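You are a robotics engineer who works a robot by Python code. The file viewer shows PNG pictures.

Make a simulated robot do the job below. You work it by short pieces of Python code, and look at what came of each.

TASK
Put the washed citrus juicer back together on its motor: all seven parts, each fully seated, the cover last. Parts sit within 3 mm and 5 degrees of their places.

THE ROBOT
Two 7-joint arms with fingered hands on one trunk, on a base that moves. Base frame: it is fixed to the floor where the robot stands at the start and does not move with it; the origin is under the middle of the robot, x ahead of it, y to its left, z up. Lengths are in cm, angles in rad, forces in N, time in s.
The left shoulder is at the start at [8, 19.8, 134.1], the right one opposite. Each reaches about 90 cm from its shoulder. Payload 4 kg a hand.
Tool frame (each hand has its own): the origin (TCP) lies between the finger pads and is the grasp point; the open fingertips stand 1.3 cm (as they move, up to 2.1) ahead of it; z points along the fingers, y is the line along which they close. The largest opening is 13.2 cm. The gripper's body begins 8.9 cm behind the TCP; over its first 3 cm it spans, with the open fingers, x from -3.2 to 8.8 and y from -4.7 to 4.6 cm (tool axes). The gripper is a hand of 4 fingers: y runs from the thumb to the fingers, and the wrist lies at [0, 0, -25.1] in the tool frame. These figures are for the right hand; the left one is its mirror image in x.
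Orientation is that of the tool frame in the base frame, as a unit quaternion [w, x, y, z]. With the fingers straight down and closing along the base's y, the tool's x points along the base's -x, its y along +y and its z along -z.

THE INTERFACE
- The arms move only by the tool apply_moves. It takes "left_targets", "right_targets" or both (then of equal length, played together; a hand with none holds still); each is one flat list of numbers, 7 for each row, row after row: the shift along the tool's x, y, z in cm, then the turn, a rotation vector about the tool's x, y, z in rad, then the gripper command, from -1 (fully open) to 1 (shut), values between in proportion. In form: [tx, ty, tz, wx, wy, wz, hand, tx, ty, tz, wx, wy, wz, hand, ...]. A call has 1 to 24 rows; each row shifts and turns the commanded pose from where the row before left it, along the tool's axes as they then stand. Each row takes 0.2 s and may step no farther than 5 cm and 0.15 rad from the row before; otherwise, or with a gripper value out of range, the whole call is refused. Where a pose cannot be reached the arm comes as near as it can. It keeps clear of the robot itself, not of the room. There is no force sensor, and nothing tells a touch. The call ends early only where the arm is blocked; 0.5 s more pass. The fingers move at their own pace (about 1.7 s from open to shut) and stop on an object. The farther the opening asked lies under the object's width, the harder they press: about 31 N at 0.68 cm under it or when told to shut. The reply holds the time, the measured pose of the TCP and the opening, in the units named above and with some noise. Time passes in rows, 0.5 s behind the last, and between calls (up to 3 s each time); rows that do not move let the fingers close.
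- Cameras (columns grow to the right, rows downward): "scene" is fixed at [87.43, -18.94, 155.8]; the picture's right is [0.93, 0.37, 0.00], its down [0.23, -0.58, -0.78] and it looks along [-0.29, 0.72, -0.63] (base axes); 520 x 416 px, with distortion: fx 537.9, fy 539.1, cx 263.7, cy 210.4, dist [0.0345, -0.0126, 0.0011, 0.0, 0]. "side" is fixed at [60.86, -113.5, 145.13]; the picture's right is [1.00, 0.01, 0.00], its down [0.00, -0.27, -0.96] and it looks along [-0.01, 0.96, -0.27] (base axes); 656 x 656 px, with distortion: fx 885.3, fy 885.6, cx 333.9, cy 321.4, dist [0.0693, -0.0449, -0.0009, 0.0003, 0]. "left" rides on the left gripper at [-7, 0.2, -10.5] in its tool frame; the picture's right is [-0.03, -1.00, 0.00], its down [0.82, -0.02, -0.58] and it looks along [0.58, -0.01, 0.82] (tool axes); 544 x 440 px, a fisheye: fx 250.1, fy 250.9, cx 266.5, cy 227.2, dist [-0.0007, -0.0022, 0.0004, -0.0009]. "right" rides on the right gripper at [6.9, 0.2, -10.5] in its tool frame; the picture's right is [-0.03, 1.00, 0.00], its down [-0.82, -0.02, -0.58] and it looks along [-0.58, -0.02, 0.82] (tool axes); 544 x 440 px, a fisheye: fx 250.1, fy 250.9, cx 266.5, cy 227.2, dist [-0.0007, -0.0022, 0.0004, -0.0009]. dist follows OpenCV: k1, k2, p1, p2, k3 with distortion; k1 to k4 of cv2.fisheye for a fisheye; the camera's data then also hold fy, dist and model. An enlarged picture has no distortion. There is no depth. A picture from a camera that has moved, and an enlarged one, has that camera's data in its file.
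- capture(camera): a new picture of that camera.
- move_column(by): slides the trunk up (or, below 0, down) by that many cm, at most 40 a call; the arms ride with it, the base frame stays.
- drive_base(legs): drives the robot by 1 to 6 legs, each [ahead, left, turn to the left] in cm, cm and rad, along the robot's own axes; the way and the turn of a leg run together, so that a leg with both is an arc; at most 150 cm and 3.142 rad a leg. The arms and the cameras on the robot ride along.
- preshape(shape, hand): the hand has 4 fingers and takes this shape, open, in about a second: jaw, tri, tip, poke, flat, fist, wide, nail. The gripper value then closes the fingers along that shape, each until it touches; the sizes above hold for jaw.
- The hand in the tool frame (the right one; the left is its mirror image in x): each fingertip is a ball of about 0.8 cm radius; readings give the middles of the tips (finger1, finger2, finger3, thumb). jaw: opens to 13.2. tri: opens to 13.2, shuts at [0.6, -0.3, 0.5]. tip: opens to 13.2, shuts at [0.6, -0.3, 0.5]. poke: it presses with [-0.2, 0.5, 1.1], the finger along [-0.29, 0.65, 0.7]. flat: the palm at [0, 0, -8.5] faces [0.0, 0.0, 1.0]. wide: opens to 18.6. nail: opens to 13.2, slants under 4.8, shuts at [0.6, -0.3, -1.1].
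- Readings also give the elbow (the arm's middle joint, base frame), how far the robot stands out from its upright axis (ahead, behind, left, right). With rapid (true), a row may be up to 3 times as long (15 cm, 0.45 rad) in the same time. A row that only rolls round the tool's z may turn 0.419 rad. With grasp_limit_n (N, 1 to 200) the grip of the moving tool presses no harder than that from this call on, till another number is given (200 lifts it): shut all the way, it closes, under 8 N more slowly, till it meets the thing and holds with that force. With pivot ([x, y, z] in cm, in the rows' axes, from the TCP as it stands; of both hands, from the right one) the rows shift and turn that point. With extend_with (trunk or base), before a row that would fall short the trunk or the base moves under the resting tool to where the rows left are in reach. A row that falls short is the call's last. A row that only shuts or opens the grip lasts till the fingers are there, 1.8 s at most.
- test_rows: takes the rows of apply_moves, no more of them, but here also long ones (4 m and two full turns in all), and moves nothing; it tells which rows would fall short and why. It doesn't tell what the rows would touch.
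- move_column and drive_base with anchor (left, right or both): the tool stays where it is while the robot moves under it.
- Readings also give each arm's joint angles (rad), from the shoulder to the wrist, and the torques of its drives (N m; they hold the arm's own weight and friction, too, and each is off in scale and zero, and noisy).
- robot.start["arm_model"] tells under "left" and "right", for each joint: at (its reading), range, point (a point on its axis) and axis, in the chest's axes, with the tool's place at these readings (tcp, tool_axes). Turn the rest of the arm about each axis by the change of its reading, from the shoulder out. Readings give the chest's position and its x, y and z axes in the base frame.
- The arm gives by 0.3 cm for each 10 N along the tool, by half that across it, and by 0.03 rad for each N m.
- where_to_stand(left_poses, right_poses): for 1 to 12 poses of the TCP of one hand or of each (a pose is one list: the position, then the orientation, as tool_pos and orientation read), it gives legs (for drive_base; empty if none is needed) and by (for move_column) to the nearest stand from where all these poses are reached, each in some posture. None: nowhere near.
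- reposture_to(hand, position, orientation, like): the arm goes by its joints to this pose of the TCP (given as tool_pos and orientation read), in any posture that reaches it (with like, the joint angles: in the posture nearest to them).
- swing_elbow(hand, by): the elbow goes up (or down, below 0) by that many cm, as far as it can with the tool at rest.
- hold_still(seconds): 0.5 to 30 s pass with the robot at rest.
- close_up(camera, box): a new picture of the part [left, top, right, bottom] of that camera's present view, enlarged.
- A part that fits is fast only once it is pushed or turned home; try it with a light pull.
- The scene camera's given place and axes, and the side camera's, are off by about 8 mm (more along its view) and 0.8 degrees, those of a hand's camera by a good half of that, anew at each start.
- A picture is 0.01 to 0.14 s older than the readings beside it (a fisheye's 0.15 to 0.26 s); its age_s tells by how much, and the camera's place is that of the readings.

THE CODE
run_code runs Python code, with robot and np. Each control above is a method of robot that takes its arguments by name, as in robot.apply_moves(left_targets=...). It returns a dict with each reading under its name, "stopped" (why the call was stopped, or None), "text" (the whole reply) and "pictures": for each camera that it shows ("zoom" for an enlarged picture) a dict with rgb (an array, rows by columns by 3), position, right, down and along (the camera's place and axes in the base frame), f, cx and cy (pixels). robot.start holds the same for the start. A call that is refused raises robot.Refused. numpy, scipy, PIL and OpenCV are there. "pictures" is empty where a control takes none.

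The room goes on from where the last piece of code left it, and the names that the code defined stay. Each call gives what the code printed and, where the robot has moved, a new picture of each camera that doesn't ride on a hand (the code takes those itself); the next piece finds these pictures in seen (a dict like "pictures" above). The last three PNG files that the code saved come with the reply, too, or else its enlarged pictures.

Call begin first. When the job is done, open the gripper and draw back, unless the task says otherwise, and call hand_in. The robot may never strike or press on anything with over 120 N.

Request:
begin()

```text
The code runs in /workdir/runs/start0.
t: 0.0
left_tool_pos: [30.65, 43.23, 98.72]
left_orientation: [-0.001, 0.0, 1.0, -0.002]
left_gripper_width: 13.19
left_shape: jaw
left_fingertips: [[-1.83, 7.41, 0.49], [1.85, 7.37, 0.58], [1.84, -7.45, 0.54], [-1.8, -7.4, 0.5]]
left_joint angles: [0.81, -0.721, 1.548, 1.232, 1.848, 2.861, 2.608]
left_joint torques: [0.14, 8.2, 8.73, 8.71, 0.06, 0.04, 0.04]
left_elbow: [10.57, 22.39, 112.78]
right_tool_pos: [63.35, 5.02, 108.12]
right_orientation: [0.0, 0.0, 1.0, 0.0]
right_gripper_width: 13.2
right_shape: jaw
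right_fingertips: [[1.84, 7.39, 0.48], [-1.83, 7.44, 0.49], [-1.81, -7.41, 0.51], [1.75, -7.39, 0.56]]
right_joint angles: [-0.419, 1.101, 0.023, 0.93, 1.873, 2.833, 0.721]
right_joint torques: [-1.13, 15.09, 12.14, 6.73, 0.47, -0.26, 0.29]
right_elbow: [37.2, -6.65, 122.4]
trunk travel left (down, up): [-75.0, 9.0]
robot x, y, heading: [-0.08, 0.01, -0.0]
stands out: [69.5, 27.5, 51.6, 28.6]
chest position: [0.31, 0.21, 133.93]
chest axes: [[1.0, 0.0, -0.0024], [0.0, 1.0, -0.0012], [0.0024, 0.0012, 1.0]]
at 0 s; pictures: scene, side
```

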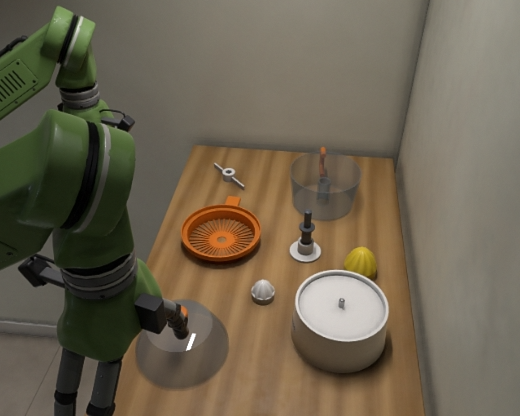

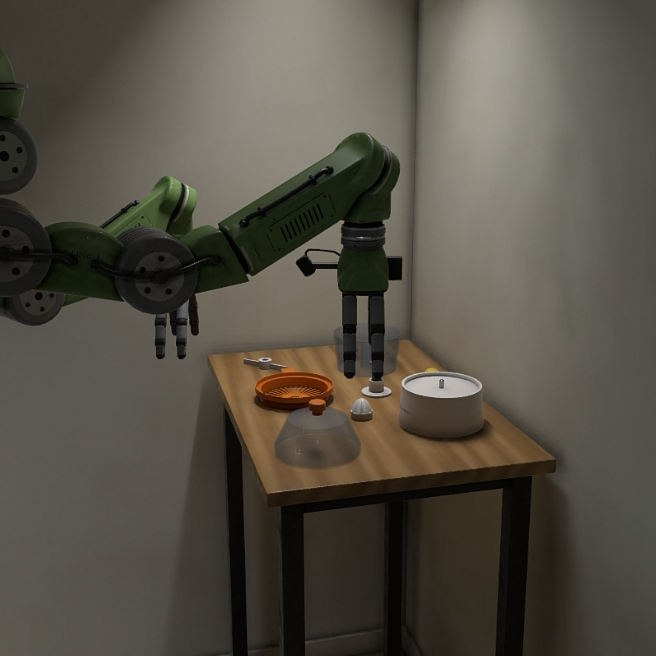

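```python
print(robot.start.keys())
print(robot.start['arm_model'])
from PIL import Image
def save(p,name):
    Image.fromarray(np.asarray(p['rgb']).astype('uint8')).save(name)
r=robot.close_up(camera='scene',box=[170,130,300,280]); print(r['text']); print(r['pictures'].keys()); save(r['pictures']['zoom'],'a.png')
r=robot.close_up(camera='scene',box=[270,130,400,290]); save(r['pictures']['zoom'],'b.png')
r=robot.close_up(camera='side',box=[230,310,500,480]); save(r['pictures']['zoom'],'c.png')
print({k:v for k,v in r['pictures']['zoom'].items() if k!='rgb'}, r['pictures']['zoom']['rgb'].shape)
```

```text
dict_keys(['stopped', 'text', 't', 'left_tool_pos', 'left_orientation', 'left_gripper_width', 'left_shape', 'left_fingertips', 'left_joint angles', 'left_joint torques', 'left_elbow', 'right_tool_pos', 'right_orientation', 'right_gripper_width', 'right_shape', 'right_fingertips', 'right_joint angles', 'right_joint torques', 'right_elbow', 'trunk travel left (down, up)', 'robot x, y, heading', 'stands out', 'chest position', 'chest axes', 'pictures', 'arm_model'])
{'left': {'at': [0.81071, -0.72047, 1.54881, 1.23273, 1.84778, 2.86007, 2.60735], 'range': [[-1.8675, 1.8675], [-1.15192, 2.16421], [-0.45379, 1.65806], [0.03491, 2.56563], [-2.86234, 2.86234], [-2.86234, 2.86234], [-3.00197, 3.00197]], 'point': [[7.66, 19.57, 10.06], [7.68, 19.59, 0.06], [0.08, 11.57, -12.59], [10.31, 22.32, -21.25], [17.41, 29.79, -19.81], [30.0, 43.04, -9.99], [30.02, 43.05, -16.99]], 'axis': [[-0.0024, -0.0012, 1.0], [0.7247, -0.689, 0.0009], [0.7247, -0.689, 0.0009], [0.7247, -0.689, 0.0009], [-0.6067, -0.6388, -0.4731], [-0.7471, -0.4415, 0.4969], [-0.0036, -0.0013, 1.0]], 'slides': [False, False, False, False, False, False, False], 'tcp': [30.08, 43.08, -35.13], 'tool_axes': [[-1.0, 0.0001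, -0.0035], [0.0001, 1.0, 0.0013], [0.0036, 0.0013, -1.0]]}, 'right': {'at': [-0.4194, 1.10113, 0.02286, 0.93113, 1.87256, 2.83249, 0.72134], 'range': [[-1.8675, 1.8675], [-1.15192, 2.16421], [-0.45379, 1.65806], [0.03491, 2.56563], [-2.86234, 2.86234], [-2.86234, 2.86234], [-3.00197, 3.00197]], 'point': [[7.66, -19.93, 10.01], [7.68, -19.92, 0.01], [21.38, -13.81, -7.55], [36.64, -7.0, -11.52], [46.06, -2.8, -10.13], [62.81, 4.66, -0.43], [62.84, 4.67, -7.43]], 'axis': [[0.0024, 0.0012, -1.0], [0.4072, -0.9133, -0.0002], [0.4072, -0.9133, -0.0002], [0.4072, -0.9133, -0.0002], [0.8072, 0.3599, 0.4679], [0.6522, 0.5726, -0.4967], [0.0039, 0.0017, -1.0]], 'slides': [False, False, False, False, False, False, False], 'tcp': [62.91, 4.71, -25.56], 'tool_axes': [[-1.0, 0.0, -0.0039], [0.0, 1.0, 0.0017], [0.0039, 0.0017, -1.0]]}}
2.79 times; it has an f, cx and cy of its own
dict_keys(['zoom'])
{'position': array([  60.86, -113.5 ,  145.13]), 'right': array([1.   , 0.008, 0.   ]), 'down': array([ 0.0022, -0.268 , -0.9634]), 'along': array([-0.0077,  0.9634, -0.268 ]), 'f': 2155.1, 'cx': 252.7, 'cy': 149.2, 'age_s': 0.05} (656, 656, 3)
at 0 s; pictures: a.png, b.png, c.png
```

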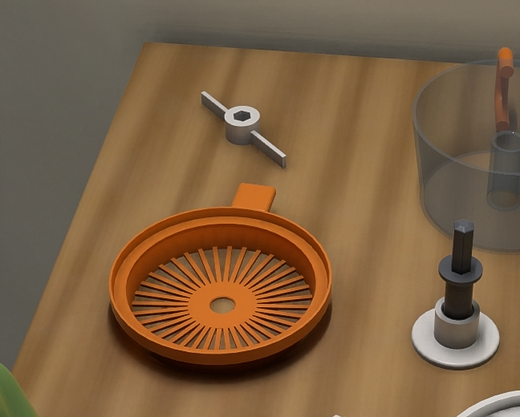

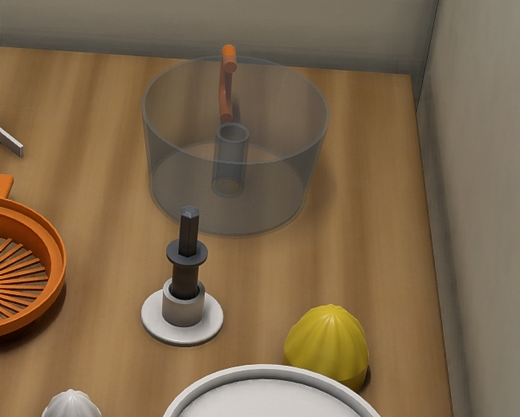

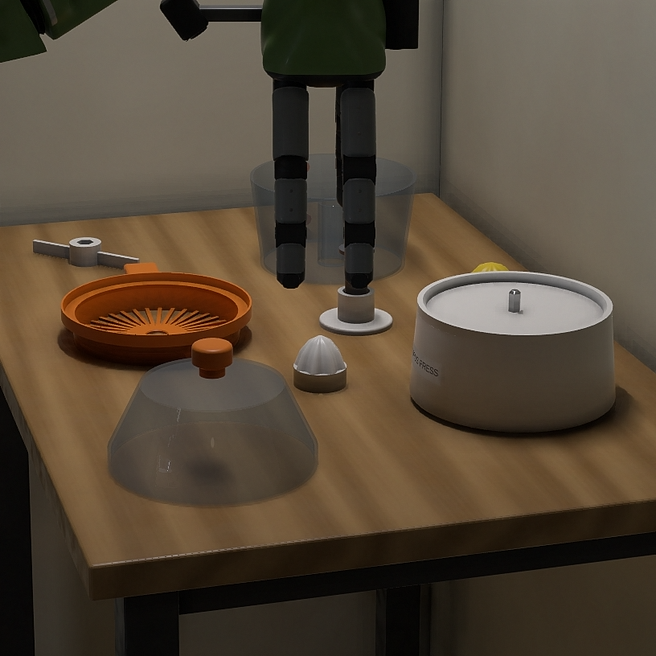

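```python
r=robot.close_up(camera='scene',box=[280,260,400,380]); save(r['pictures']['zoom'],'a.png')
r=robot.close_up(camera='scene',box=[270,195,350,275]); save(r['pictures']['zoom'],'b.png')
r=robot.close_up(camera='scene',box=[280,135,370,225]); save(r['pictures']['zoom'],'c.png')
```

```text
at 0 s; pictures: a.png, b.png, c.png
```

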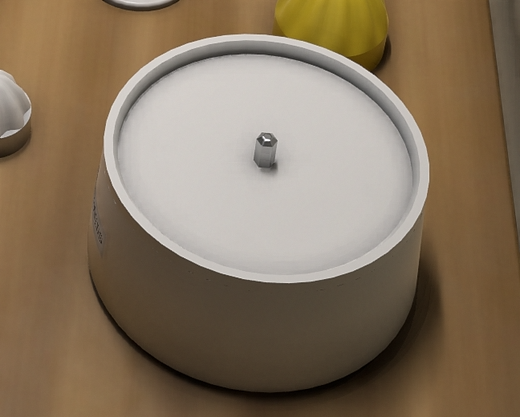

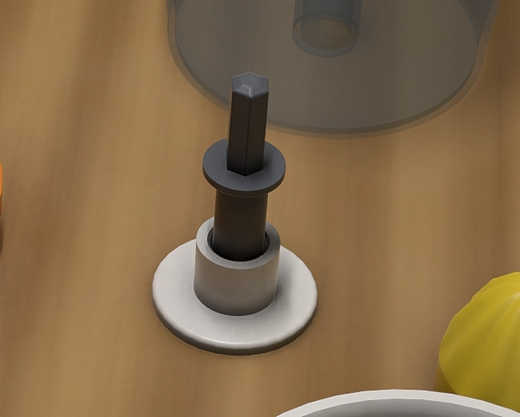

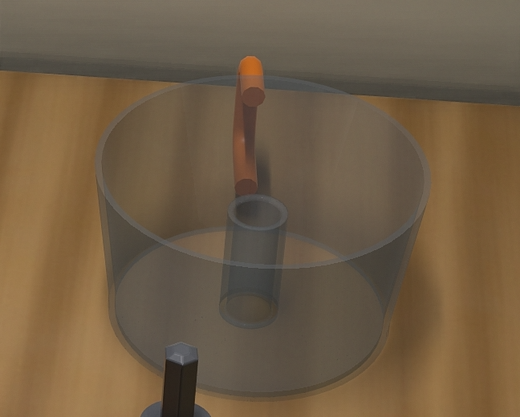

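```python
r=robot.capture(camera='right'); save(r['pictures']['right'],'a.png'); print(r['text']); print({k:v for k,v in r['pictures']['right'].items() if k!='rgb'})
r=robot.capture(camera='left'); save(r['pictures']['left'],'b.png')
r=robot.capture(camera='scene'); print({k:v for k,v in r['pictures']['scene'].items() if k!='rgb'})
```

```text
taken
{'position': array([ 56.48,   5.16, 118.69]), 'right': array([2.620e-02, 9.997e-01, 1.000e-04]), 'down': array([ 0.816 , -0.0213,  0.5777]), 'along': array([ 0.5775, -0.015 , -0.8162]), 'f': 250.1, 'cx': 266.5, 'cy': 227.2, 'fy': 250.9, 'dist': array([-0.0007, -0.0022,  0.0004, -0.0009]), 'model': 'fisheye', 'age_s': 0.241}
{'position': array([ 87.43, -18.94, 155.8 ]), 'right': array([0.9284, 0.3715, 0.    ]), 'down': array([ 0.234 , -0.5846, -0.7768]), 'along': array([-0.2886,  0.7212, -0.6297]), 'f': 537.9, 'cx': 263.7, 'cy': 210.4, 'fy': 539.1, 'dist': array([ 0.0345, -0.0126,  0.0011,  0.    ,  0.    ]), 'model': 'radial', 'age_s': 0.091}
at 0 s; pictures: a.png, b.png
```

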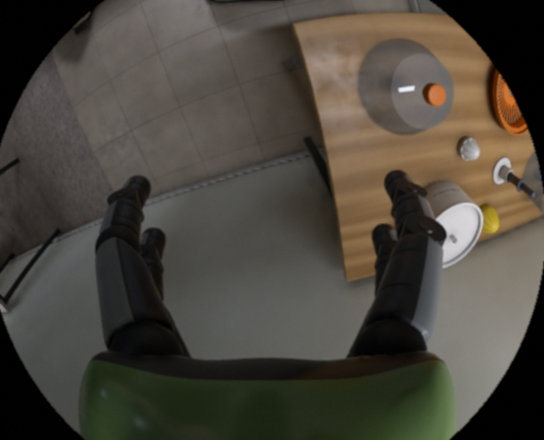

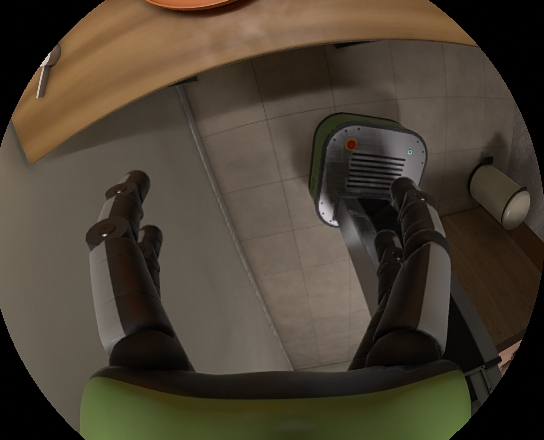

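```python
import cv2
from scipy.spatial.transform import Rotation as Rot
np.set_printoptions(precision=2,suppress=True)
def Kmat(p): return np.array([[p['f'],0,p['cx']],[0,p.get('fy',p['f']),p['cy']],[0,0,1.]])
def Rc(p):
    M=np.array([p['right'],p['down'],p['along']],float).T
    U,_,V=np.linalg.svd(M); return U@V
def rayc(p,uv):
    uv=np.array(uv,float).reshape(-1,1,2)
    m=p.get('model')
    if m=='fisheye':
        x=(uv[:,0,0]-p['cx'])/p['f']; y=(uv[:,0,1]-p['cy'])/p['fy']; td=np.hypot(x,y); k=p['dist']; t=td.copy()
        for i in range(10): t=td/(1+k[0]*t**2+k[1]*t**4+k[2]*t**6+k[3]*t**8)
        s=np.sin(t)/np.maximum(td,1e-9); d=np.c_[x*s,y*s,np.cos(t)]
    else:
        n=cv2.undistortPoints(uv,Kmat(p),np.array(p['dist'],float) if m else np.zeros(5)).reshape(-1,2)
        d=np.c_[n,np.ones(len(n))]; d/=np.linalg.norm(d,axis=1)[:,None]
    return d
def ray(p,uv):
    d=rayc(p,uv)@Rc(p).T
    return d[0] if np.ndim(uv)==1 else d
def proj(p,X):
    one=np.ndim(X)==1
    c=(np.array(X,float).reshape(-1,3)-p['position'])@Rc(p)
    m=p.get('model')
    if m=='fisheye':
        r=np.hypot(c[:,0],c[:,1]); t=np.arctan2(r,c[:,2]); k=p['dist']; td=t*(1+k[0]*t**2+k[1]*t**4+k[2]*t**6+k[3]*t**8)
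        uv=np.c_[p['cx']+p['f']*td*c[:,0]/np.maximum(r,1e-9),p['cy']+p['fy']*td*c[:,1]/np.maximum(r,1e-9)]
    else:
        uv=cv2.projectPoints(c,np.zeros(3),np.zeros(3),Kmat(p),np.array(p['dist'],float) if m else np.zeros(5))[0].reshape(-1,2)
    return uv[0] if one else uv
def tri(obs):
    A=np.zeros((3,3));b=np.zeros(3)
    for p,uv in obs:
        d=ray(p,uv); M=np.eye(3)-np.outer(d,d); A+=M; b+=M@p['position']
    X=np.linalg.solve(A,b)
    return X,[float(np.round(np.linalg.norm(np.cross(X-p['position'],ray(p,uv))),2)) for p,uv in obs]
def onz(p,uv,z):
    d=ray(p,uv); o=np.array(p['position'])
    if d.ndim==1: return o+d*(z-o[2])/d[2]
    return o+d*((z-o[2])/d[:,2])[:,None]
sc=robot.capture(camera='scene')['pictures']['scene']; sd=robot.capture(camera='side')['pictures']['side']; rh=robot.capture(camera='right')['pictures']['right']
sc0,sd0=sc,sd
print('pin top',tri([(sc,(341.5,299)),(sd,(441.5,380)),(rh,(455,238))]), tri([(sc,(341.5,299)),(sd,(441.5,380))]))
print('small cone tip',tri([(sc,(263,280)),(sd,(362,398))]))
print('paddle',tri([(sc,(228.5,172)),(sd,(265,359))]))
print('knob',tri([(rh,(436,95)),(sd,(317,401.5))]))
print('corner far left',tri([(sc,(195,146)),(sd,(208,355))]))
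print('corner near left',tri([(rh,(293,22)),(sd,(269,496))]))
print('corner near right',tri([(rh,(346,281)),(sd,(556,459))]))
print('big cone',tri([(sc,(361,248)),(sd,(431,368))]))
```

```text
pin top (array([78.36, 36.87, 92.54]), [0.9, 0.57, 0.59]) (array([78.37, 37.43, 92.54]), [0.68, 0.68])
small cone tip (array([64.14, 40.45, 88.06]), [0.79, 0.79])
paddle (array([43.86, 69.97, 86.08]), [0.74, 0.74])
knob (array([56.92, 24.35, 93.  ]), [0.03, 0.03])
corner far left (array([29.98, 80.  , 83.78]), [0.71, 0.71])
corner near left (array([49.68,  8.72, 83.77]), [0.39, 0.39])
corner near right (array([95.97, 21.26, 84.01]), [0.36, 0.36])
big cone (array([78.03, 52.88, 89.67]), [0.75, 0.75])
at 0 s; pictures: none, as the robot has not moved
```

```python
lh=robot.capture(camera='left')['pictures']['left']
for uv in [(322,222),(326,130),(345,124),(420,135),(428,160),(312,190),(316,128),(330,113)]:
    print(uv,onz(lh,uv,0),onz(lh,uv,15),onz(lh,uv,25))
print('wall',onz(lh,(200,150),0),onz(lh,(280,350),0),onz(rh,(200,185),0),onz(rh,(290,158),0))
def Rdown(yaw):
    # yaw=0: tool x=-X, y=+Y, z=-Z ; yaw about base z
    return Rot.from_euler('z',yaw).as_matrix()@np.diag([-1.,1,-1])
def q_of(R):
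    q=Rot.from_matrix(R).as_quat(); return [float(q[3]),float(q[0]),float(q[1]),float(q[2])]
def R_of(q): return Rot.from_quat([q[1],q[2],q[3],q[0]]).as_matrix()
P=[[78.4,37,96],[78.4,37,118],[63,72,90],[44,70,86],[50,48,86],[57,24,92],[78,53,86],[68,52,110]]
for yaw in [0,np.pi/2,np.pi,-np.pi/2]:
    r=robot.where_to_stand(left_poses=[p+q_of(Rdown(yaw)) for p in P]); print(yaw,r['text'])
print(onz(sc,(221,240),84.5),onz(sc,(323,198),84),onz(sc,(305,250),84.5))
```

```text
(322, 222) [-35.49  11.71   0.  ] [-25.44  16.07  15.  ] [-18.75  18.98  25.  ]
(326, 130) [13.77 16.27 -0.  ] [17.05 20.   15.  ] [19.24 22.49 25.  ]
(345, 124) [17.44  7.78  0.  ] [20.22 12.69 15.  ] [22.07 15.95 25.  ]
(420, 135) [ 17.92 -33.16  -0.  ] [ 20.63 -22.64  15.  ] [ 22.44 -15.62  25.  ]
(428, 160) [  5.52 -42.32   0.  ] [  9.93 -30.54  15.  ] [ 12.87 -22.68  25.  ]
(312, 190) [-16.7   19.53   0.  ] [-9.24 22.82 15.  ] [-4.26 25.02 25.  ]
(316, 128) [14.32 20.9   0.  ] [17.53 24.   15.  ] [19.66 26.07 25.  ]
(330, 113) [21.75 15.27  0.  ] [23.93 19.15 15.  ] [25.39 21.73 25.  ]
wall [ 3.03 73.08  0.  ] [-179.77   25.2     0.  ] [111.94 -31.9    0.  ] [98.66 15.78  0.  ]
0 legs: [[7.5, 22.5, 0.0], [0.0, 0.0, -0.524]]
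by: 0.0
1.5707963267948966 legs: [[7.5, 22.5, 0.0], [0.0, 0.0, -0.524]]
by: 0.0
3.141592653589793 legs: [[7.5, 22.5, 0.0], [0.0, 0.0, -0.524]]
by: 0.0
-1.5707963267948966 legs: [[7.5, 22.5, 0.0], [0.0, 0.0, -0.524]]
by: 0.0
[50.37 51.02 84.5 ] [64.94 72.08 84.  ] [66.65 54.45 84.5 ]
at 0 s; pictures: scene, side
```

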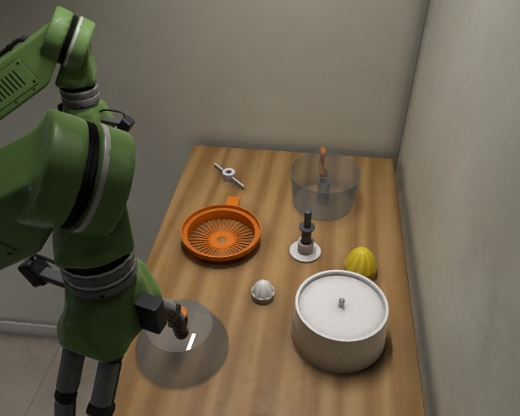

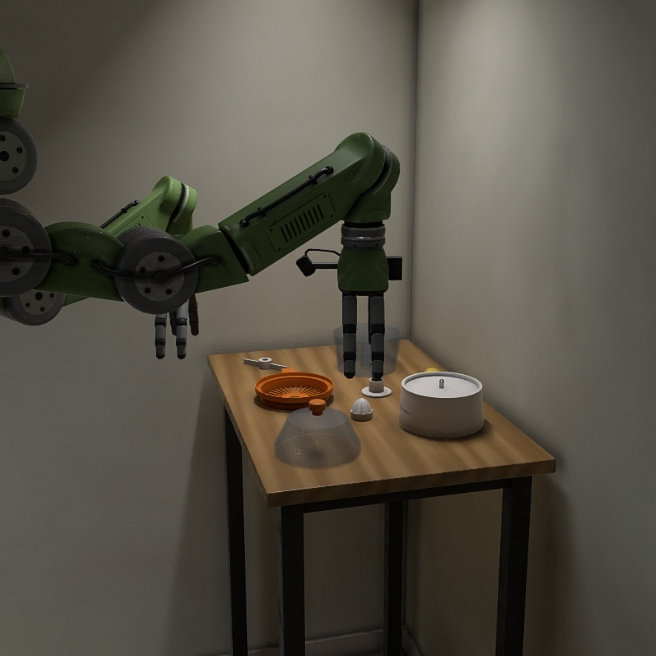

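```python
AM=robot.start['arm_model']
S={'last':robot.start}
def upd(r):
    if 'left_tool_pos' in r: S['last']=r
    if r.get('stopped'): print('STOPPED:',r['stopped'])
    return r
def pose(h,r=None):
    r=r or S['last']; return np.array(r[h+'_tool_pos'],float),R_of(r[h+'_orientation'])
def fk(h,q):
    m=AM[h]; R=np.eye(3); t=np.zeros(3); pts=[]
    for i in range(7):
        a=np.array(m['axis'][i]);a=a/np.linalg.norm(a); p=np.array(m['point'][i]); pts.append(R@p+t)
        Ri=Rot.from_rotvec(a*(q[i]-m['at'][i])).as_matrix(); t=R@(p-Ri@p)+t; R=R@Ri
    return R@np.array(m['tcp'])+t, R@np.array(m['tool_axes']).T, np.array(pts)
from scipy.optimize import least_squares
def ik(h,p,R,stand,q0):
    x,y,th,z=stand; Rb=Rot.from_euler('z',th).as_matrix(); pc=Rb.T@(np.array(p)-[x,y,z]); Rr=Rb.T@R
    lo,hi=np.array(AM[h]['range']).T
    def f(q):
        a,b,_=fk(h,q); return np.r_[a-pc,30*Rot.from_matrix(b@Rr.T).as_rotvec(),0.02*(q-q0)]
    s=least_squares(f,np.clip(q0,lo+1e-3,hi-1e-3),bounds=(lo,hi)); return s.x,np.linalg.norm(s.fun[:6]),fk(h,s.x)[2]@Rb.T+[x,y,z]
TH=np.arctan2(0.265,0.965); nv=np.array([np.cos(TH),np.sin(TH),0]); tv=np.array([-np.sin(TH),np.cos(TH),0])
PP=dict(motor=[78.4,37,95],motorhi=[78.4,37,118],jug=[65,72,90],jughi=[65,72,105],paddle=[44,70,85],strainer=[50,51,86],cover=[57,24,92],big=[78,53,86],small=[64,40,85],spin=[67,54,104])
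for h,(n_,t_,th) in [('right',(30,32,TH)),('right',(26,30,TH+0.3)),('left',(20,18,-0.2))]:
    b=n_*nv+t_*tv; st=(b[0],b[1],th,137); print(h,np.round(st,2))
    for k,p in PP.items():
        q,e,pts=ik(h,p,Rdown(TH),st,np.array(AM[h]['at'])); print('  ',k,q,round(e,2))
rs=[robot.hold_still(seconds=0.5) for i in range(5)]
for r in rs: print(r['right_tool_pos'],r['right_orientation'],r['robot x, y, heading'],r['t'])
```

```text
right [ 20.46  38.8    0.27 137.  ]
   motor [-0.06  0.43  0.12  1.49  1.9   2.8   0.39] 0.0
   motorhi [-0.06  0.36  1.66  0.03  1.84  2.86  0.33] 0.34
   jug [-0.74  1.02 -0.18  0.7   2.55  1.87  1.72] 0.0
   jughi [-0.74  1.02 -0.07  1.02  2.08  2.6   1.25] 0.0
   paddle [-1.08  0.54 -0.12  1.31  2.4   2.15  1.91] 0.0
   strainer [-0.78  0.04 -0.06  1.96  2.13  2.53  1.35] 0.0
   cover [ 0.17 -0.55  0.57  2.03  1.84  2.86  0.1 ] 0.0
   big [-0.34  0.76 -0.15  1.02  2.49  1.99  1.26] 0.0
   small [-0.27  0.09 -0.05  1.86  2.2   2.44  0.9 ] 0.0
   spin [-0.49  0.07  1.15  0.84  1.84  2.86  0.77] 0.0
right [ 17.13  35.81   0.57 137.  ]
   motor [0.26 0.33 0.24 1.49 1.84 2.86 0.31] 0.0
   motorhi [0.26 0.36 1.66 0.03 1.84 2.86 0.31] 1.86
   jug [-0.44  0.89 -0.16  0.91  2.47  2.02  1.64] 0.0
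   jughi [-0.44  0.93 -0.02  1.14  1.9   2.8   1.07] 0.0
   paddle [-0.8   0.48 -0.11  1.4   2.36  2.2   1.89] 0.0
   strainer [-0.49 -0.01 -0.06  2.02  2.12  2.54  1.34] 0.0
   cover [ 0.53 -0.57  0.54  2.09  1.84  2.86  0.04] 0.0
   big [-0.03  0.67 -0.13  1.14  2.44  2.07  1.2 ] 0.0
   small [ 0.05  0.04 -0.05  1.92  2.19  2.46  0.86] 0.0
   spin [-0.19 -0.04  1.27  0.83  1.84  2.86  0.76] 0.0
left [ 14.52  22.65  -0.2  137.  ]
   motor [ 0.32  0.7  -0.21  1.54  1.83  2.86  3.  ] 19.51
   motorhi [0.31 0.53 1.39 0.15 1.81 2.86 3.  ] 19.37
   jug [ 0.9   0.63 -0.21  1.57  1.9   2.8   3.  ] 4.82
   jughi [0.88 0.28 0.97 0.82 1.84 2.86 3.  ] 0.0
   paddle [ 1.23  0.1  -0.14  1.94  2.19  2.46  3.  ] 0.0
   strainer [ 0.8  -0.06 -0.21  2.27  1.89  2.86  3.  ] 5.49
   cover [ 0.48 -0.54  0.7   1.84  2.11  2.86  3.  ] 25.24
   big [ 0.56  0.66 -0.21  1.5   1.86  2.86  3.  ] 15.07
   small [ 0.52  0.24 -0.21  1.94  1.93  2.86  3.  ] 16.45
   spin [ 0.65 -0.16  1.37  0.84  1.86  2.86  3.  ] 8.86
[63.43, 5.0, 108.13] [-0.001, 0.0, 1.0, -0.001] [-0.08, 0.01, -0.0] 0.5
[63.42, 5.01, 108.14] [-0.001, 0.0, 1.0, -0.001] [-0.08, 0.01, -0.0] 1.0
[63.42, 5.01, 108.14] [-0.001, 0.0, 1.0, -0.001] [-0.08, 0.01, -0.0] 1.5
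[63.42, 5.01, 108.14] [-0.001, 0.0, 1.0, -0.001] [-0.08, 0.01, -0.0] 2.0
[63.42, 5.01, 108.14] [-0.001, 0.0, 1.0, -0.001] [-0.08, 0.01, -0.0] 2.5
at 3 s; pictures: scene, side
```

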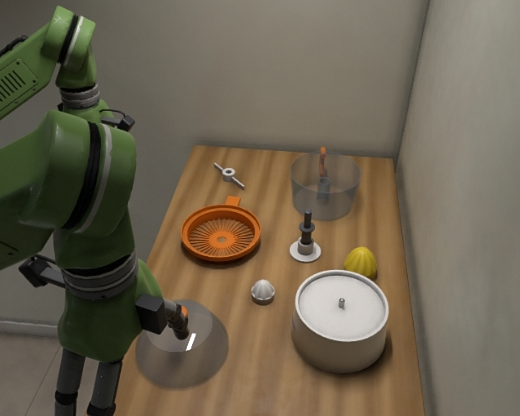

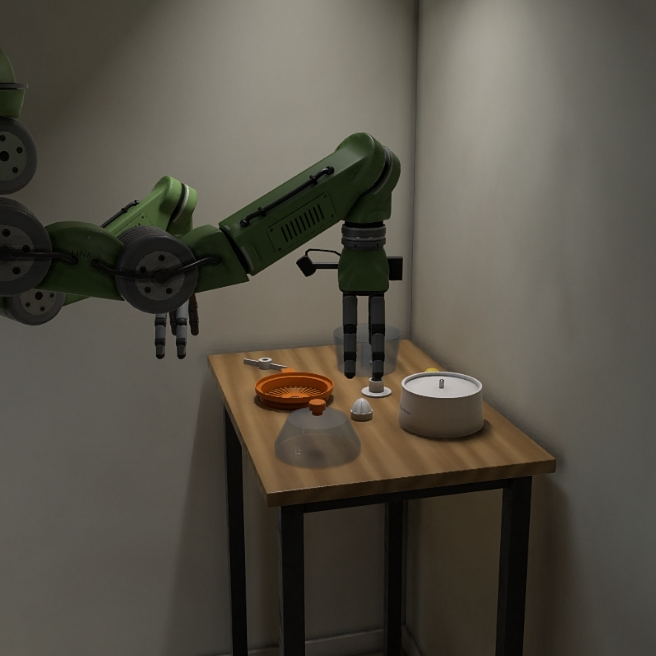

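```python
G={'left':-1.0,'right':-1.0}
def mkrows(p0,R0,p1,R1,g,step=3.0,rstep=0.12,nmin=1):
    rv=Rot.from_matrix(R0.T@R1).as_rotvec(); d=np.array(p1,float)-p0
    n=int(max(nmin,np.ceil(np.linalg.norm(d)/step-1e-9),np.ceil(np.linalg.norm(rv)/rstep-1e-9)))
    rows=[]
    for i in range(n):
        Ri=R0@Rot.from_rotvec(rv*i/n).as_matrix()
        rows.append(list(Ri.T@d/n)+list(rv/n)+[g])
    return rows
def send(h,rows,**kw):
    r=None
    for i in range(0,len(rows),24):
        flat=[float(x) for row in rows[i:i+24] for x in row]
        r=upd(robot.apply_moves(**{h+'_targets':flat},**kw))
        if r.get('stopped'): break
    return r
def rep(h):
    r=S['last']; p,R=pose(h)
    e=Rot.from_matrix(R@np.diag([-1.,1,-1])).as_euler('zyx',degrees=True)
    print(h,'pos',p,'yaw/tilts deg',e,'w',r[h+'_gripper_width'],'q',r[h+'_joint angles'],'tau',r[h+'_joint torques'])
def goto(h,p=None,R=None,g=None,step=3.0,rstep=0.12,show=True,**kw):
    p0,R0=pose(h)
    if g is not None: G[h]=g
    r=send(h,mkrows(p0,R0,p0 if p is None else p,R0 if R is None else R,G[h],step,rstep),**kw)
    if show: rep(h)
    return r
def test(h,way):
    p0,R0=pose(h); rows=[]
    for p,R in way:
        rows+=mkrows(p0,R0,p,R,G[h],step=15,rstep=0.6); p0,R0=np.array(p,float),R
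    r=robot.test_rows(**{h+'_targets':[float(x) for row in rows for x in row]}); print(r['text']); return r
upd(rs[-1])
test('left',[([18,33,92],Rdown(0.5)),([10,24,62],Rdown(0.6))])
```

```text
left hand would fall short: row 1, 2, 3, 4, 5 (row 1: the arm would meet the robot's body; short by 8.5 cm and 0.244 rad; another posture of the arm reaches the last pose; with extend_with the robot looks for a place from which the rows are in reach)
left fingertips at the last pose, as now bent (base frame): [[7.2, 31.3, 61.4], [4.2, 29.2, 61.4], [12.6, 17.0, 61.4], [15.5, 19.0, 61.4]]
at 3 s; pictures: scene, side
```

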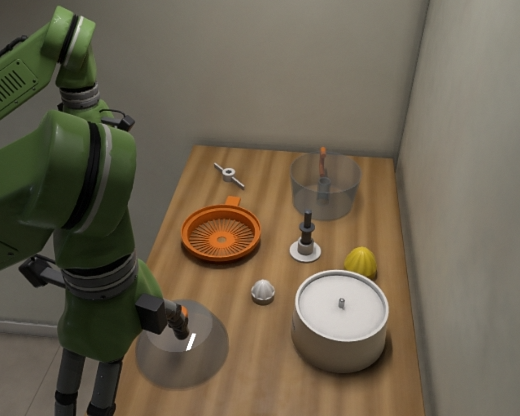

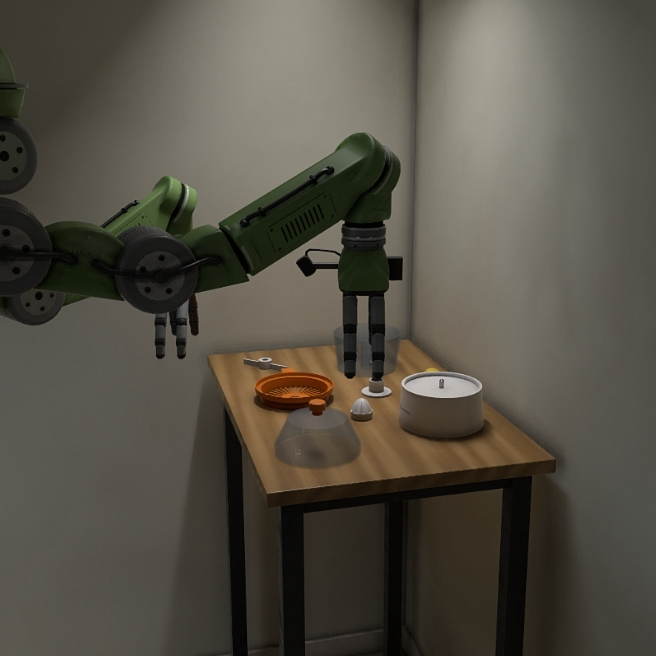

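```python
print('bin',onz(lh,(485,180),0),onz(lh,(515,210),30),onz(lh,(470,230),0))
test('left',[([25,48,92],Rdown(0.6)),([22,45,62],Rdown(0.9)),([14,26,54],Rdown(0.9))])
test('left',[([25,48,92],Rdown(0.6)),([22,45,62],Rdown(0.9)),([20,24,55],Rdown(0.9))])
test('left',[([25,48,92],Rdown(0.6)),([22,45,62],Rdown(0.9)),([18,23,52],Rdown(1.2))])
```

```text
bin [  0.11 -95.65   0.  ] [ -3.14 -98.05  30.  ] [ -38.55 -102.34    0.  ]
left hand would fall short: row 3, 4, 5, 6, 7 (row 3: joint 6, 7 at its end (1 is at the shoulder); short by 6.6 cm and 0.07 rad; another posture of the arm reaches the last pose; with extend_with the robot looks for a place from which the rows are in reach)
left fingertips at the last pose, as now bent (base frame): [[9.2, 32.2, 53.4], [7.0, 29.4, 53.4], [18.6, 20.2, 53.4], [20.8, 23.0, 53.4]]
left hand would fall short: row 3, 4, 5, 6, 7 (row 3: joint 6, 7 at its end (1 is at the shoulder); short by 6.6 cm and 0.07 rad; another posture of the arm reaches the last pose; with extend_with the robot looks for a place from which the rows are in reach)
left fingertips at the last pose, as now bent (base frame): [[15.2, 30.2, 54.4], [13.0, 27.3, 54.4], [24.6, 18.1, 54.4], [26.8, 21.0, 54.4]]
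left hand would fall short: row 3, 4, 5, 6, 7 (row 3: joint 6, 7 at its end (1 is at the shoulder); short by 6.6 cm and 0.07 rad; another posture of the arm reaches the last pose; with extend_with the robot looks for a place from which the rows are in reach)
left fingertips at the last pose, as now bent (base frame): [[11.7, 27.5, 51.4], [10.3, 24.2, 51.4], [24.1, 18.8, 51.4], [25.4, 22.2, 51.4]]
at 3 s; pictures: scene, side
```

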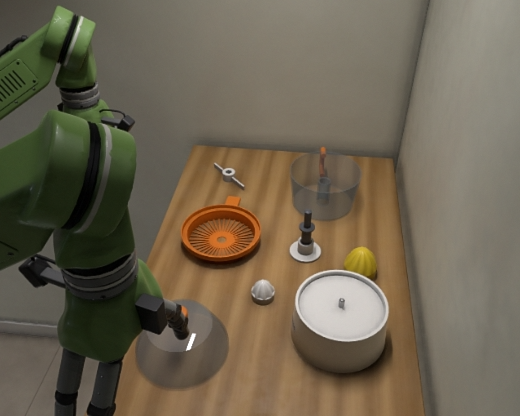

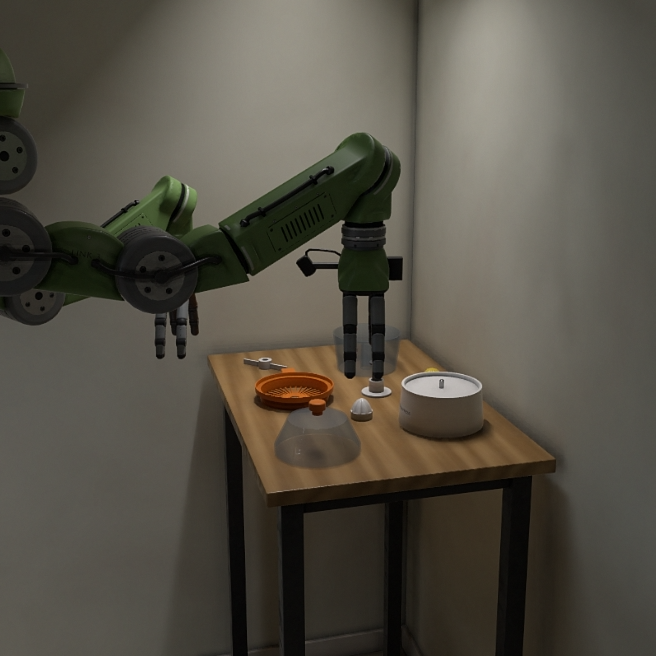

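```python
way=[([25,48,92],Rdown(-0.3)),([22,45,62],Rdown(-0.9)),([16,24,54],Rdown(-1.57))]
r=test('left',way)
q=np.array(AM['left']['at'])
for p,R in way:
    q,e,pts=ik('left',p,R,(0,0,0,134),q); print(q,e,pts[[2,3,5]])
```

```text
left hand would fall short: row 6 (row 6: the arm would meet the robot's body; short by 3.4 cm and 0.105 rad; another posture of the arm reaches the last pose; with extend_with the robot looks for a place from which the rows are in reach)
left fingertips at the last pose, as now bent (base frame): [[23.3, 22.4, 53.4], [23.3, 26.0, 53.4], [8.5, 26.0, 53.4], [8.5, 22.4, 53.4]]
[ 1.02 -0.63  1.3   1.26  2.14  2.52  2.39] 1.711634798692092e-05 [[  2.6   11.19 120.43]
 [  9.53  22.55 109.57]
 [ 25.01  47.99 117.14]]
[ 1.06 -0.32  0.59  0.87  2.76  1.36  2.37] 4.4186254597834365e-05 [[  5.14  15.   118.1 ]
 [  9.09  22.01 102.92]
 [ 22.    44.99  87.14]]
[ 0.46 -0.34 -0.21  1.4   2.86  1.    2.42] 0.30073620980435783 [[  2.75  17.12 118.19]
 [ -2.28  14.61 101.96]
 [ 16.19  23.84  79.22]]
at 3 s; pictures: scene, side
```

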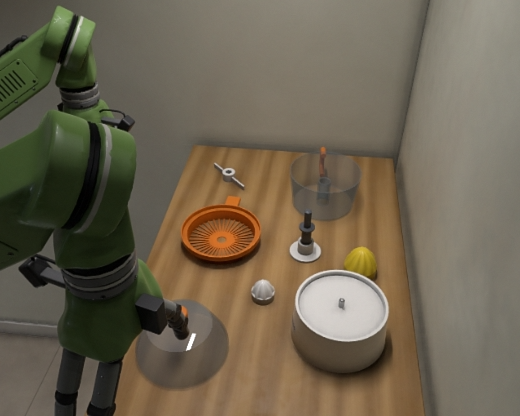

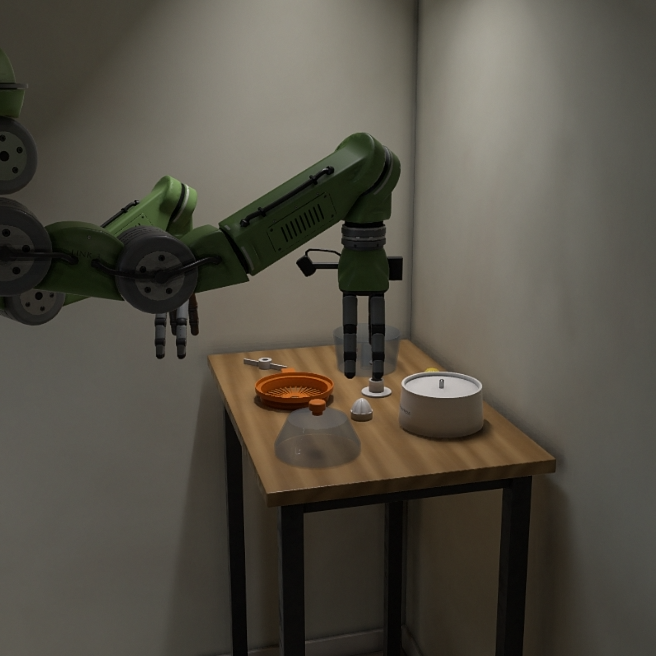

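```python
for last in [([11,25,47],Rdown(-1.57)),([10,27,47],Rdown(-1.57)),([12,22,47],Rdown(-1.57)),([8,20,46.5],Rdown(-1.57))]:
    way=[([25,48,92],Rdown(-0.3)),([22,45,62],Rdown(-0.9)),([17,32,50],Rdown(-1.3)),last]
    r=test('left',way)
    q=np.array(AM['left']['at'])
    for p,R in way:
        q,e,pts=ik('left',p,R,(0,0,0,134),q)
    print(q,e,pts[[2,3,5]])
```

```text
left hand would fall short: row 6, 7 (row 6: joint 5 at its end (1 is at the shoulder); short by 4.4 cm and 0.087 rad; another posture of the arm reaches the last pose; with extend_with the robot looks for a place from which the rows are in reach)
left fingertips at the last pose, as now bent (base frame): [[18.3, 23.4, 46.4], [18.3, 27.0, 46.4], [3.5, 27.0, 46.4], [3.5, 23.4, 46.4]]
[ 0.79 -0.17 -0.21  0.9   2.86  0.61  2.3 ] 1.8423234931862587 [[  5.73  17.59 117.5 ]
 [  3.72  15.55 100.56]
 [ 12.15  24.02  72.25]]
left hand would fall short: row 6, 7 (row 6: joint 5 at its end (1 is at the shoulder); short by 4.4 cm and 0.087 rad; another posture of the arm reaches the last pose; with extend_with the robot looks for a place from which the rows are in reach)
left fingertips at the last pose, as now bent (base frame): [[17.3, 25.4, 46.4], [17.3, 29.0, 46.4], [2.5, 29.0, 46.4], [2.5, 25.4, 46.4]]
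[ 1.09 -0.14 -0.21  0.88  2.86  0.63  1.99] 1.7987118898213093 [[  6.65  17.54 117.42]
 [  5.59  15.46 100.4 ]
 [ 11.36  26.43  72.29]]
left hand would fall short: row 6, 7 (row 6: joint 5 at its end (1 is at the shoulder); short by 4.4 cm and 0.087 rad; another posture of the arm reaches the last pose; with extend_with the robot looks for a place from which the rows are in reach)
left fingertips at the last pose, as now bent (base frame): [[19.3, 20.4, 46.4], [19.3, 24.0, 46.4], [4.5, 24.0, 46.4], [4.5, 20.4, 46.4]]
[ 0.18 -0.2  -0.21  0.91  2.86  0.58  2.93] 1.911960046863343 [[  4.45  19.01 117.59]
 [  1.15  18.43 100.74]
 [ 12.36  20.48  72.21]]
left hand would fall short: row 6, 7, 8 (row 6: joint 5 at its end (1 is at the shoulder); short by 4.4 cm and 0.087 rad; another posture of the arm reaches the last pose; with extend_with the robot looks for a place from which the rows are in reach)
left fingertips at the last pose, as now bent (base frame): [[15.3, 18.4, 45.9], [15.3, 22.0, 45.9], [0.5, 22.0, 45.9], [0.5, 18.4, 45.9]]
[ 0.21 -0.09 -0.45  0.89  2.86  0.4   3.  ] 2.2680601865732983 [[  6.26  19.3  117.33]
 [  0.82  18.17 101.07]
 [  7.75  19.64  71.18]]
at 3 s; pictures: scene, side
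```

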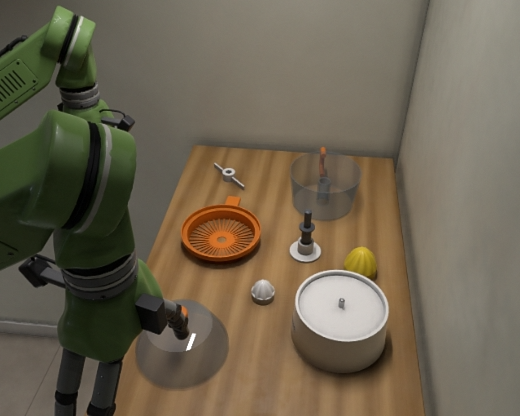

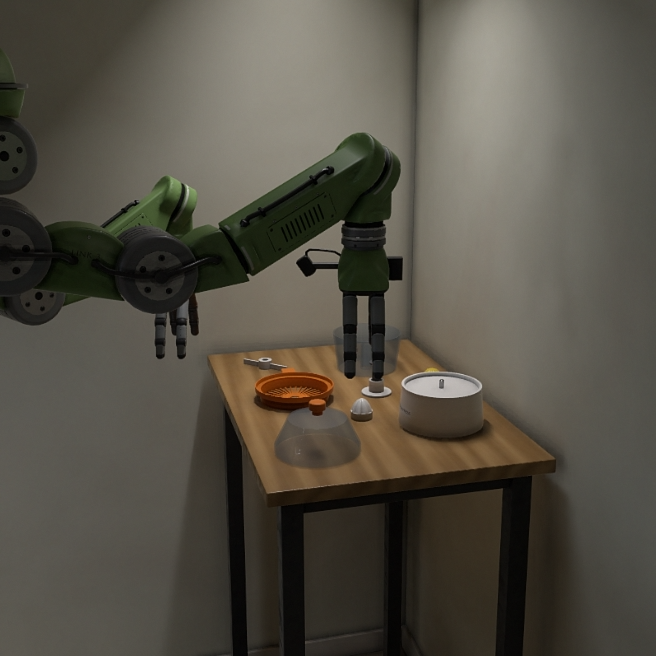

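```python
def fkw(h,q):
    r=S['last']; C=np.array(r['chest axes']).T; c=np.array(r['chest position']); p,R,pts=fk(h,q); return C@p+c,C@R,pts@C.T+c
qa=[np.array([1.02,-0.63,1.3,1.26,2.14,2.52,2.39]),np.array([1.06,-0.32,0.59,0.87,2.6,1.5,2.37]),np.array([0.6,-0.1,0.1,0.45,2.7,1.0,2.37]),np.array([0.1,-0.1,0.0,0.35,2.7,0.9,2.37])]
way=[]
for q in qa:
    p,R,pts=fkw('left',q); U,_,V=np.linalg.svd(R); R=U@V; way.append((p,R)); print(p,'z',R[:,2],'cam',p+R@[-9.5,0,-11],'wrist',pts[5],'elbow',pts[3])
r=test('left',way)
```

```text
[25.22 47.93 91.67] z [-0.01 -0.01 -1.  ] cam [ 34.35  45.17 102.63] wrist [ 25.37  48.08 116.8 ] elbow [  9.75  22.66 109.45]
[18.44 43.61 61.94] z [-0.15 -0.06 -0.99] cam [26.03 36.86 72.33] wrist [22.12 45.   86.77] elbow [  9.3   22.13 102.78]
[ 8.02 23.83 48.43] z [-0.39 -0.11 -0.91] cam [12.14 15.6  59.68] wrist [17.87 26.55 71.4 ] elbow [  9.59  20.89 100.44]
[-0.2  22.56 48.01] z [-0.5   0.09 -0.86] cam [ 0.29 13.71 59.52] wrist [12.27 20.23 69.71] elbow [  8.23  19.82 100.16]
every row is in reach
left fingertips at the last pose, as now bent (base frame): [[3.6, 17.2, 44.4], [5.5, 20.2, 43.7], [-4.7, 28.4, 50.5], [-6.6, 25.4, 51.2]]
at 3 s; pictures: scene, side
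```

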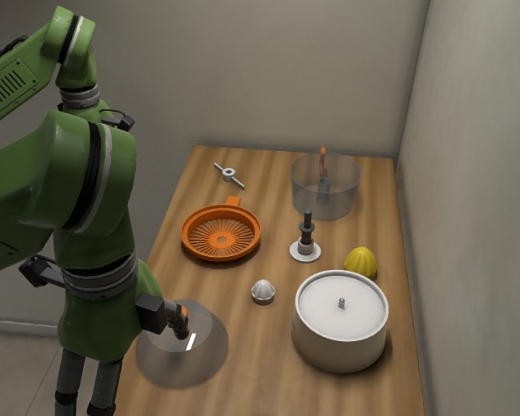

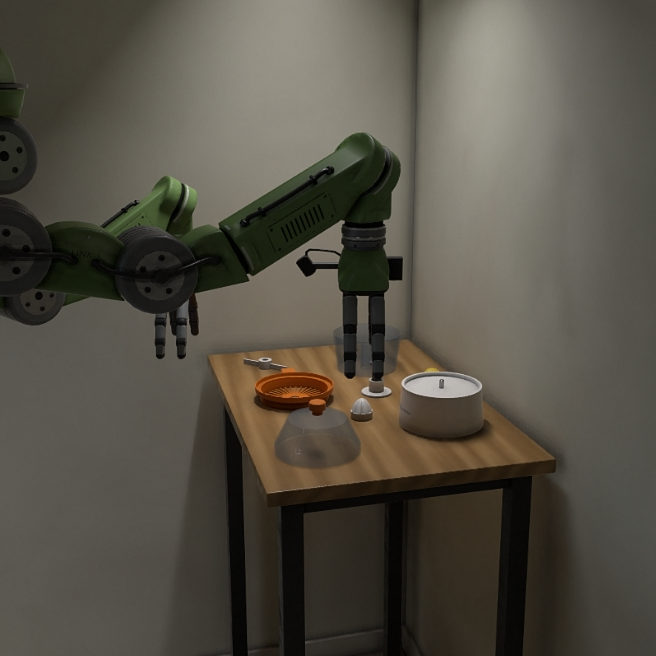

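```python
G['left']=0.6
for p,R in way:
    r=goto('left',p,R)
    if r['stopped']: break
r=upd(robot.move_column(by=6)); print(r['text'])
```

```text
left pos [25.19 48.11 91.57] yaw/tilts deg [-17.36   0.37  -0.17] w 6.75 q [1.028, -0.597, 1.234, 1.318, 2.103, 2.566, 2.344] tau [-0.54, 8.3, 9.15, 9.17, 0.01, -0.04, 0.06]
left pos [18.17 43.38 62.17] yaw/tilts deg [-50.22   8.49  -3.25] w 2.54 q [1.068, -0.284, 0.456, 1.004, 2.587, 1.543, 2.346] tau [-0.24, 7.01, 5.57, 7.92, -0.02, 0.07, 0.07]
left pos [ 8.06 24.13 48.21] yaw/tilts deg [-91.53  23.05  -6.72] w 2.54 q [0.627, -0.028, -0.03, 0.503, 2.691, 0.984, 2.358] tau [0.26, 2.4, 1.69, 3.01, 0.06, 0.44, 0.05]
left pos [-0.13 22.48 47.97] yaw/tilts deg [-127.14   29.73    6.23] w 2.54 q [0.061, -0.03, -0.136, 0.41, 2.728, 0.892, 2.389] tau [-0.32, 1.7, 0.03, 1.14, 0.06, 0.38, 0.05]
t: 12.9
left_tool_pos: [-0.03, 22.3, 53.92]
left_orientation: [-0.16, 0.858, 0.442, -0.206]
left_gripper_width: 2.54
left_shape: jaw
left_fingertips: [[-1.74, 2.1, 0.66], [1.75, 2.11, 0.52], [1.77, -2.08, 0.64], [-1.84, -2.11, 0.48]]
left_joint angles: [0.056, -0.058, -0.096, 0.408, 2.73, 0.901, 2.386]
left_joint torques: [0.52, -0.25, 0.24, 0.75, 0.0, 0.54, -0.01]
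left_elbow: [7.93, 19.9, 106.33]
right_tool_pos: [63.52, 4.89, 114.11]
right_orientation: [-0.002, 0.0, 1.0, -0.001]
right_gripper_width: 13.2
right_shape: jaw
right_fingertips: [[1.84, 7.39, 0.48], [-1.83, 7.44, 0.49], [-1.81, -7.41, 0.51], [1.75, -7.39, 0.56]]
right_joint angles: [-0.419, 1.114, 0.002, 0.937, 1.873, 2.831, 0.723]
right_joint torques: [-1.84, 13.5, 12.55, 6.95, 0.25, -0.21, 0.25]
right_elbow: [36.76, -6.73, 128.67]
trunk travel left (down, up): [-81.0, 3.0]
robot x, y, heading: [-0.08, 0.01, -0.0]
stands out: [69.7, 27.5, 27.7, 28.6]
chest position: [0.33, 0.07, 140.02]
chest axes: [[1.0, 0.0, -0.0028], [0.0, 1.0, -0.0009], [0.0028, 0.0009, 1.0]]
at 13 s; pictures: scene, side
```

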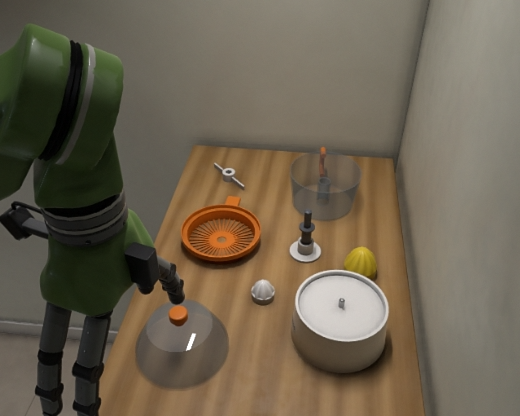

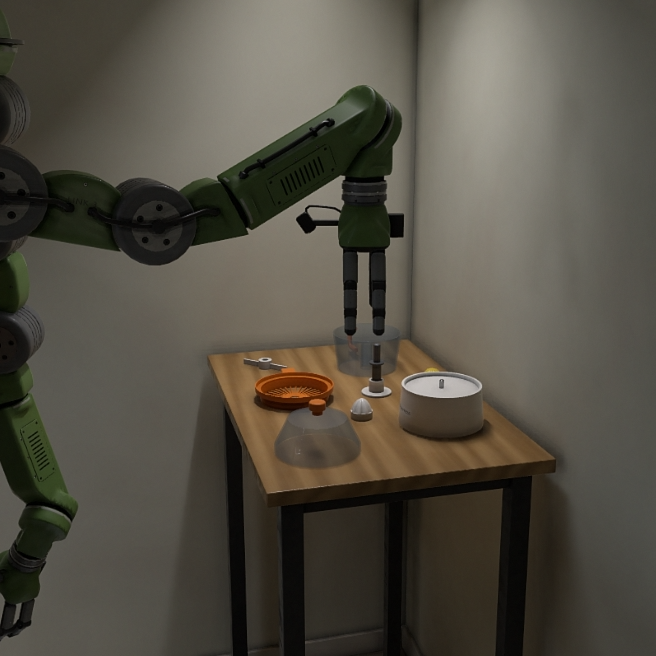

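```python
goto('right',[50,-12,112],Rdown(0))
r=upd(robot.drive_base(legs=[[0,0,0.268],[0,31,0],[18,0,0]])); print(r['text'])
```

```text
right pos [ 50.4  -11.38 112.1 ] yaw/tilts deg [ 0.   -0.34  0.23] w 13.2 q [-0.192, -0.162, 1.679, 0.539, 1.892, 2.815, 0.511] tau [-1.09, 8.05, 12.05, 6.74, 0.12, -0.19, 0.44]
t: 20.1
left_tool_pos: [3.44, 56.39, 53.96]
left_orientation: [-0.132, 0.792, 0.552, -0.225]
left_gripper_width: 2.54
left_shape: jaw
left_fingertips: [[-1.74, 2.1, 0.66], [1.75, 2.11, 0.52], [1.77, -2.08, 0.64], [-1.84, -2.11, 0.48]]
left_joint angles: [0.056, -0.035, -0.113, 0.387, 2.731, 0.887, 2.393]
left_joint torques: [0.5, -1.01, -0.33, 0.86, 0.0, 0.35, 0.09]
left_elbow: [12.24, 55.77, 106.1]
right_tool_pos: [60.91, 37.07, 111.87]
right_orientation: [0.001, -0.133, 0.991, 0.002]
right_gripper_width: 13.2
right_shape: jaw
right_fingertips: [[1.84, 7.39, 0.48], [-1.83, 7.44, 0.49], [-1.81, -7.41, 0.51], [1.75, -7.39, 0.56]]
right_joint angles: [-0.192, -0.161, 1.679, 0.538, 1.892, 2.815, 0.511]
right_joint torques: [-1.67, 8.19, 12.54, 7.64, 0.33, -0.05, 0.24]
right_elbow: [34.79, 24.22, 126.4]
trunk travel left (down, up): [-81.0, 3.0]
robot x, y, heading: [9.39, 34.62, 0.27]
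stands out: [56.5, 27.5, 27.7, 27.7]
chest position: [9.53, 34.79, 140.1]
chest axes: [[0.965, 0.2621, -0.0029], [-0.2621, 0.965, -0.0002], [0.0027, 0.001, 1.0]]
at 20 s; pictures: scene, side
```

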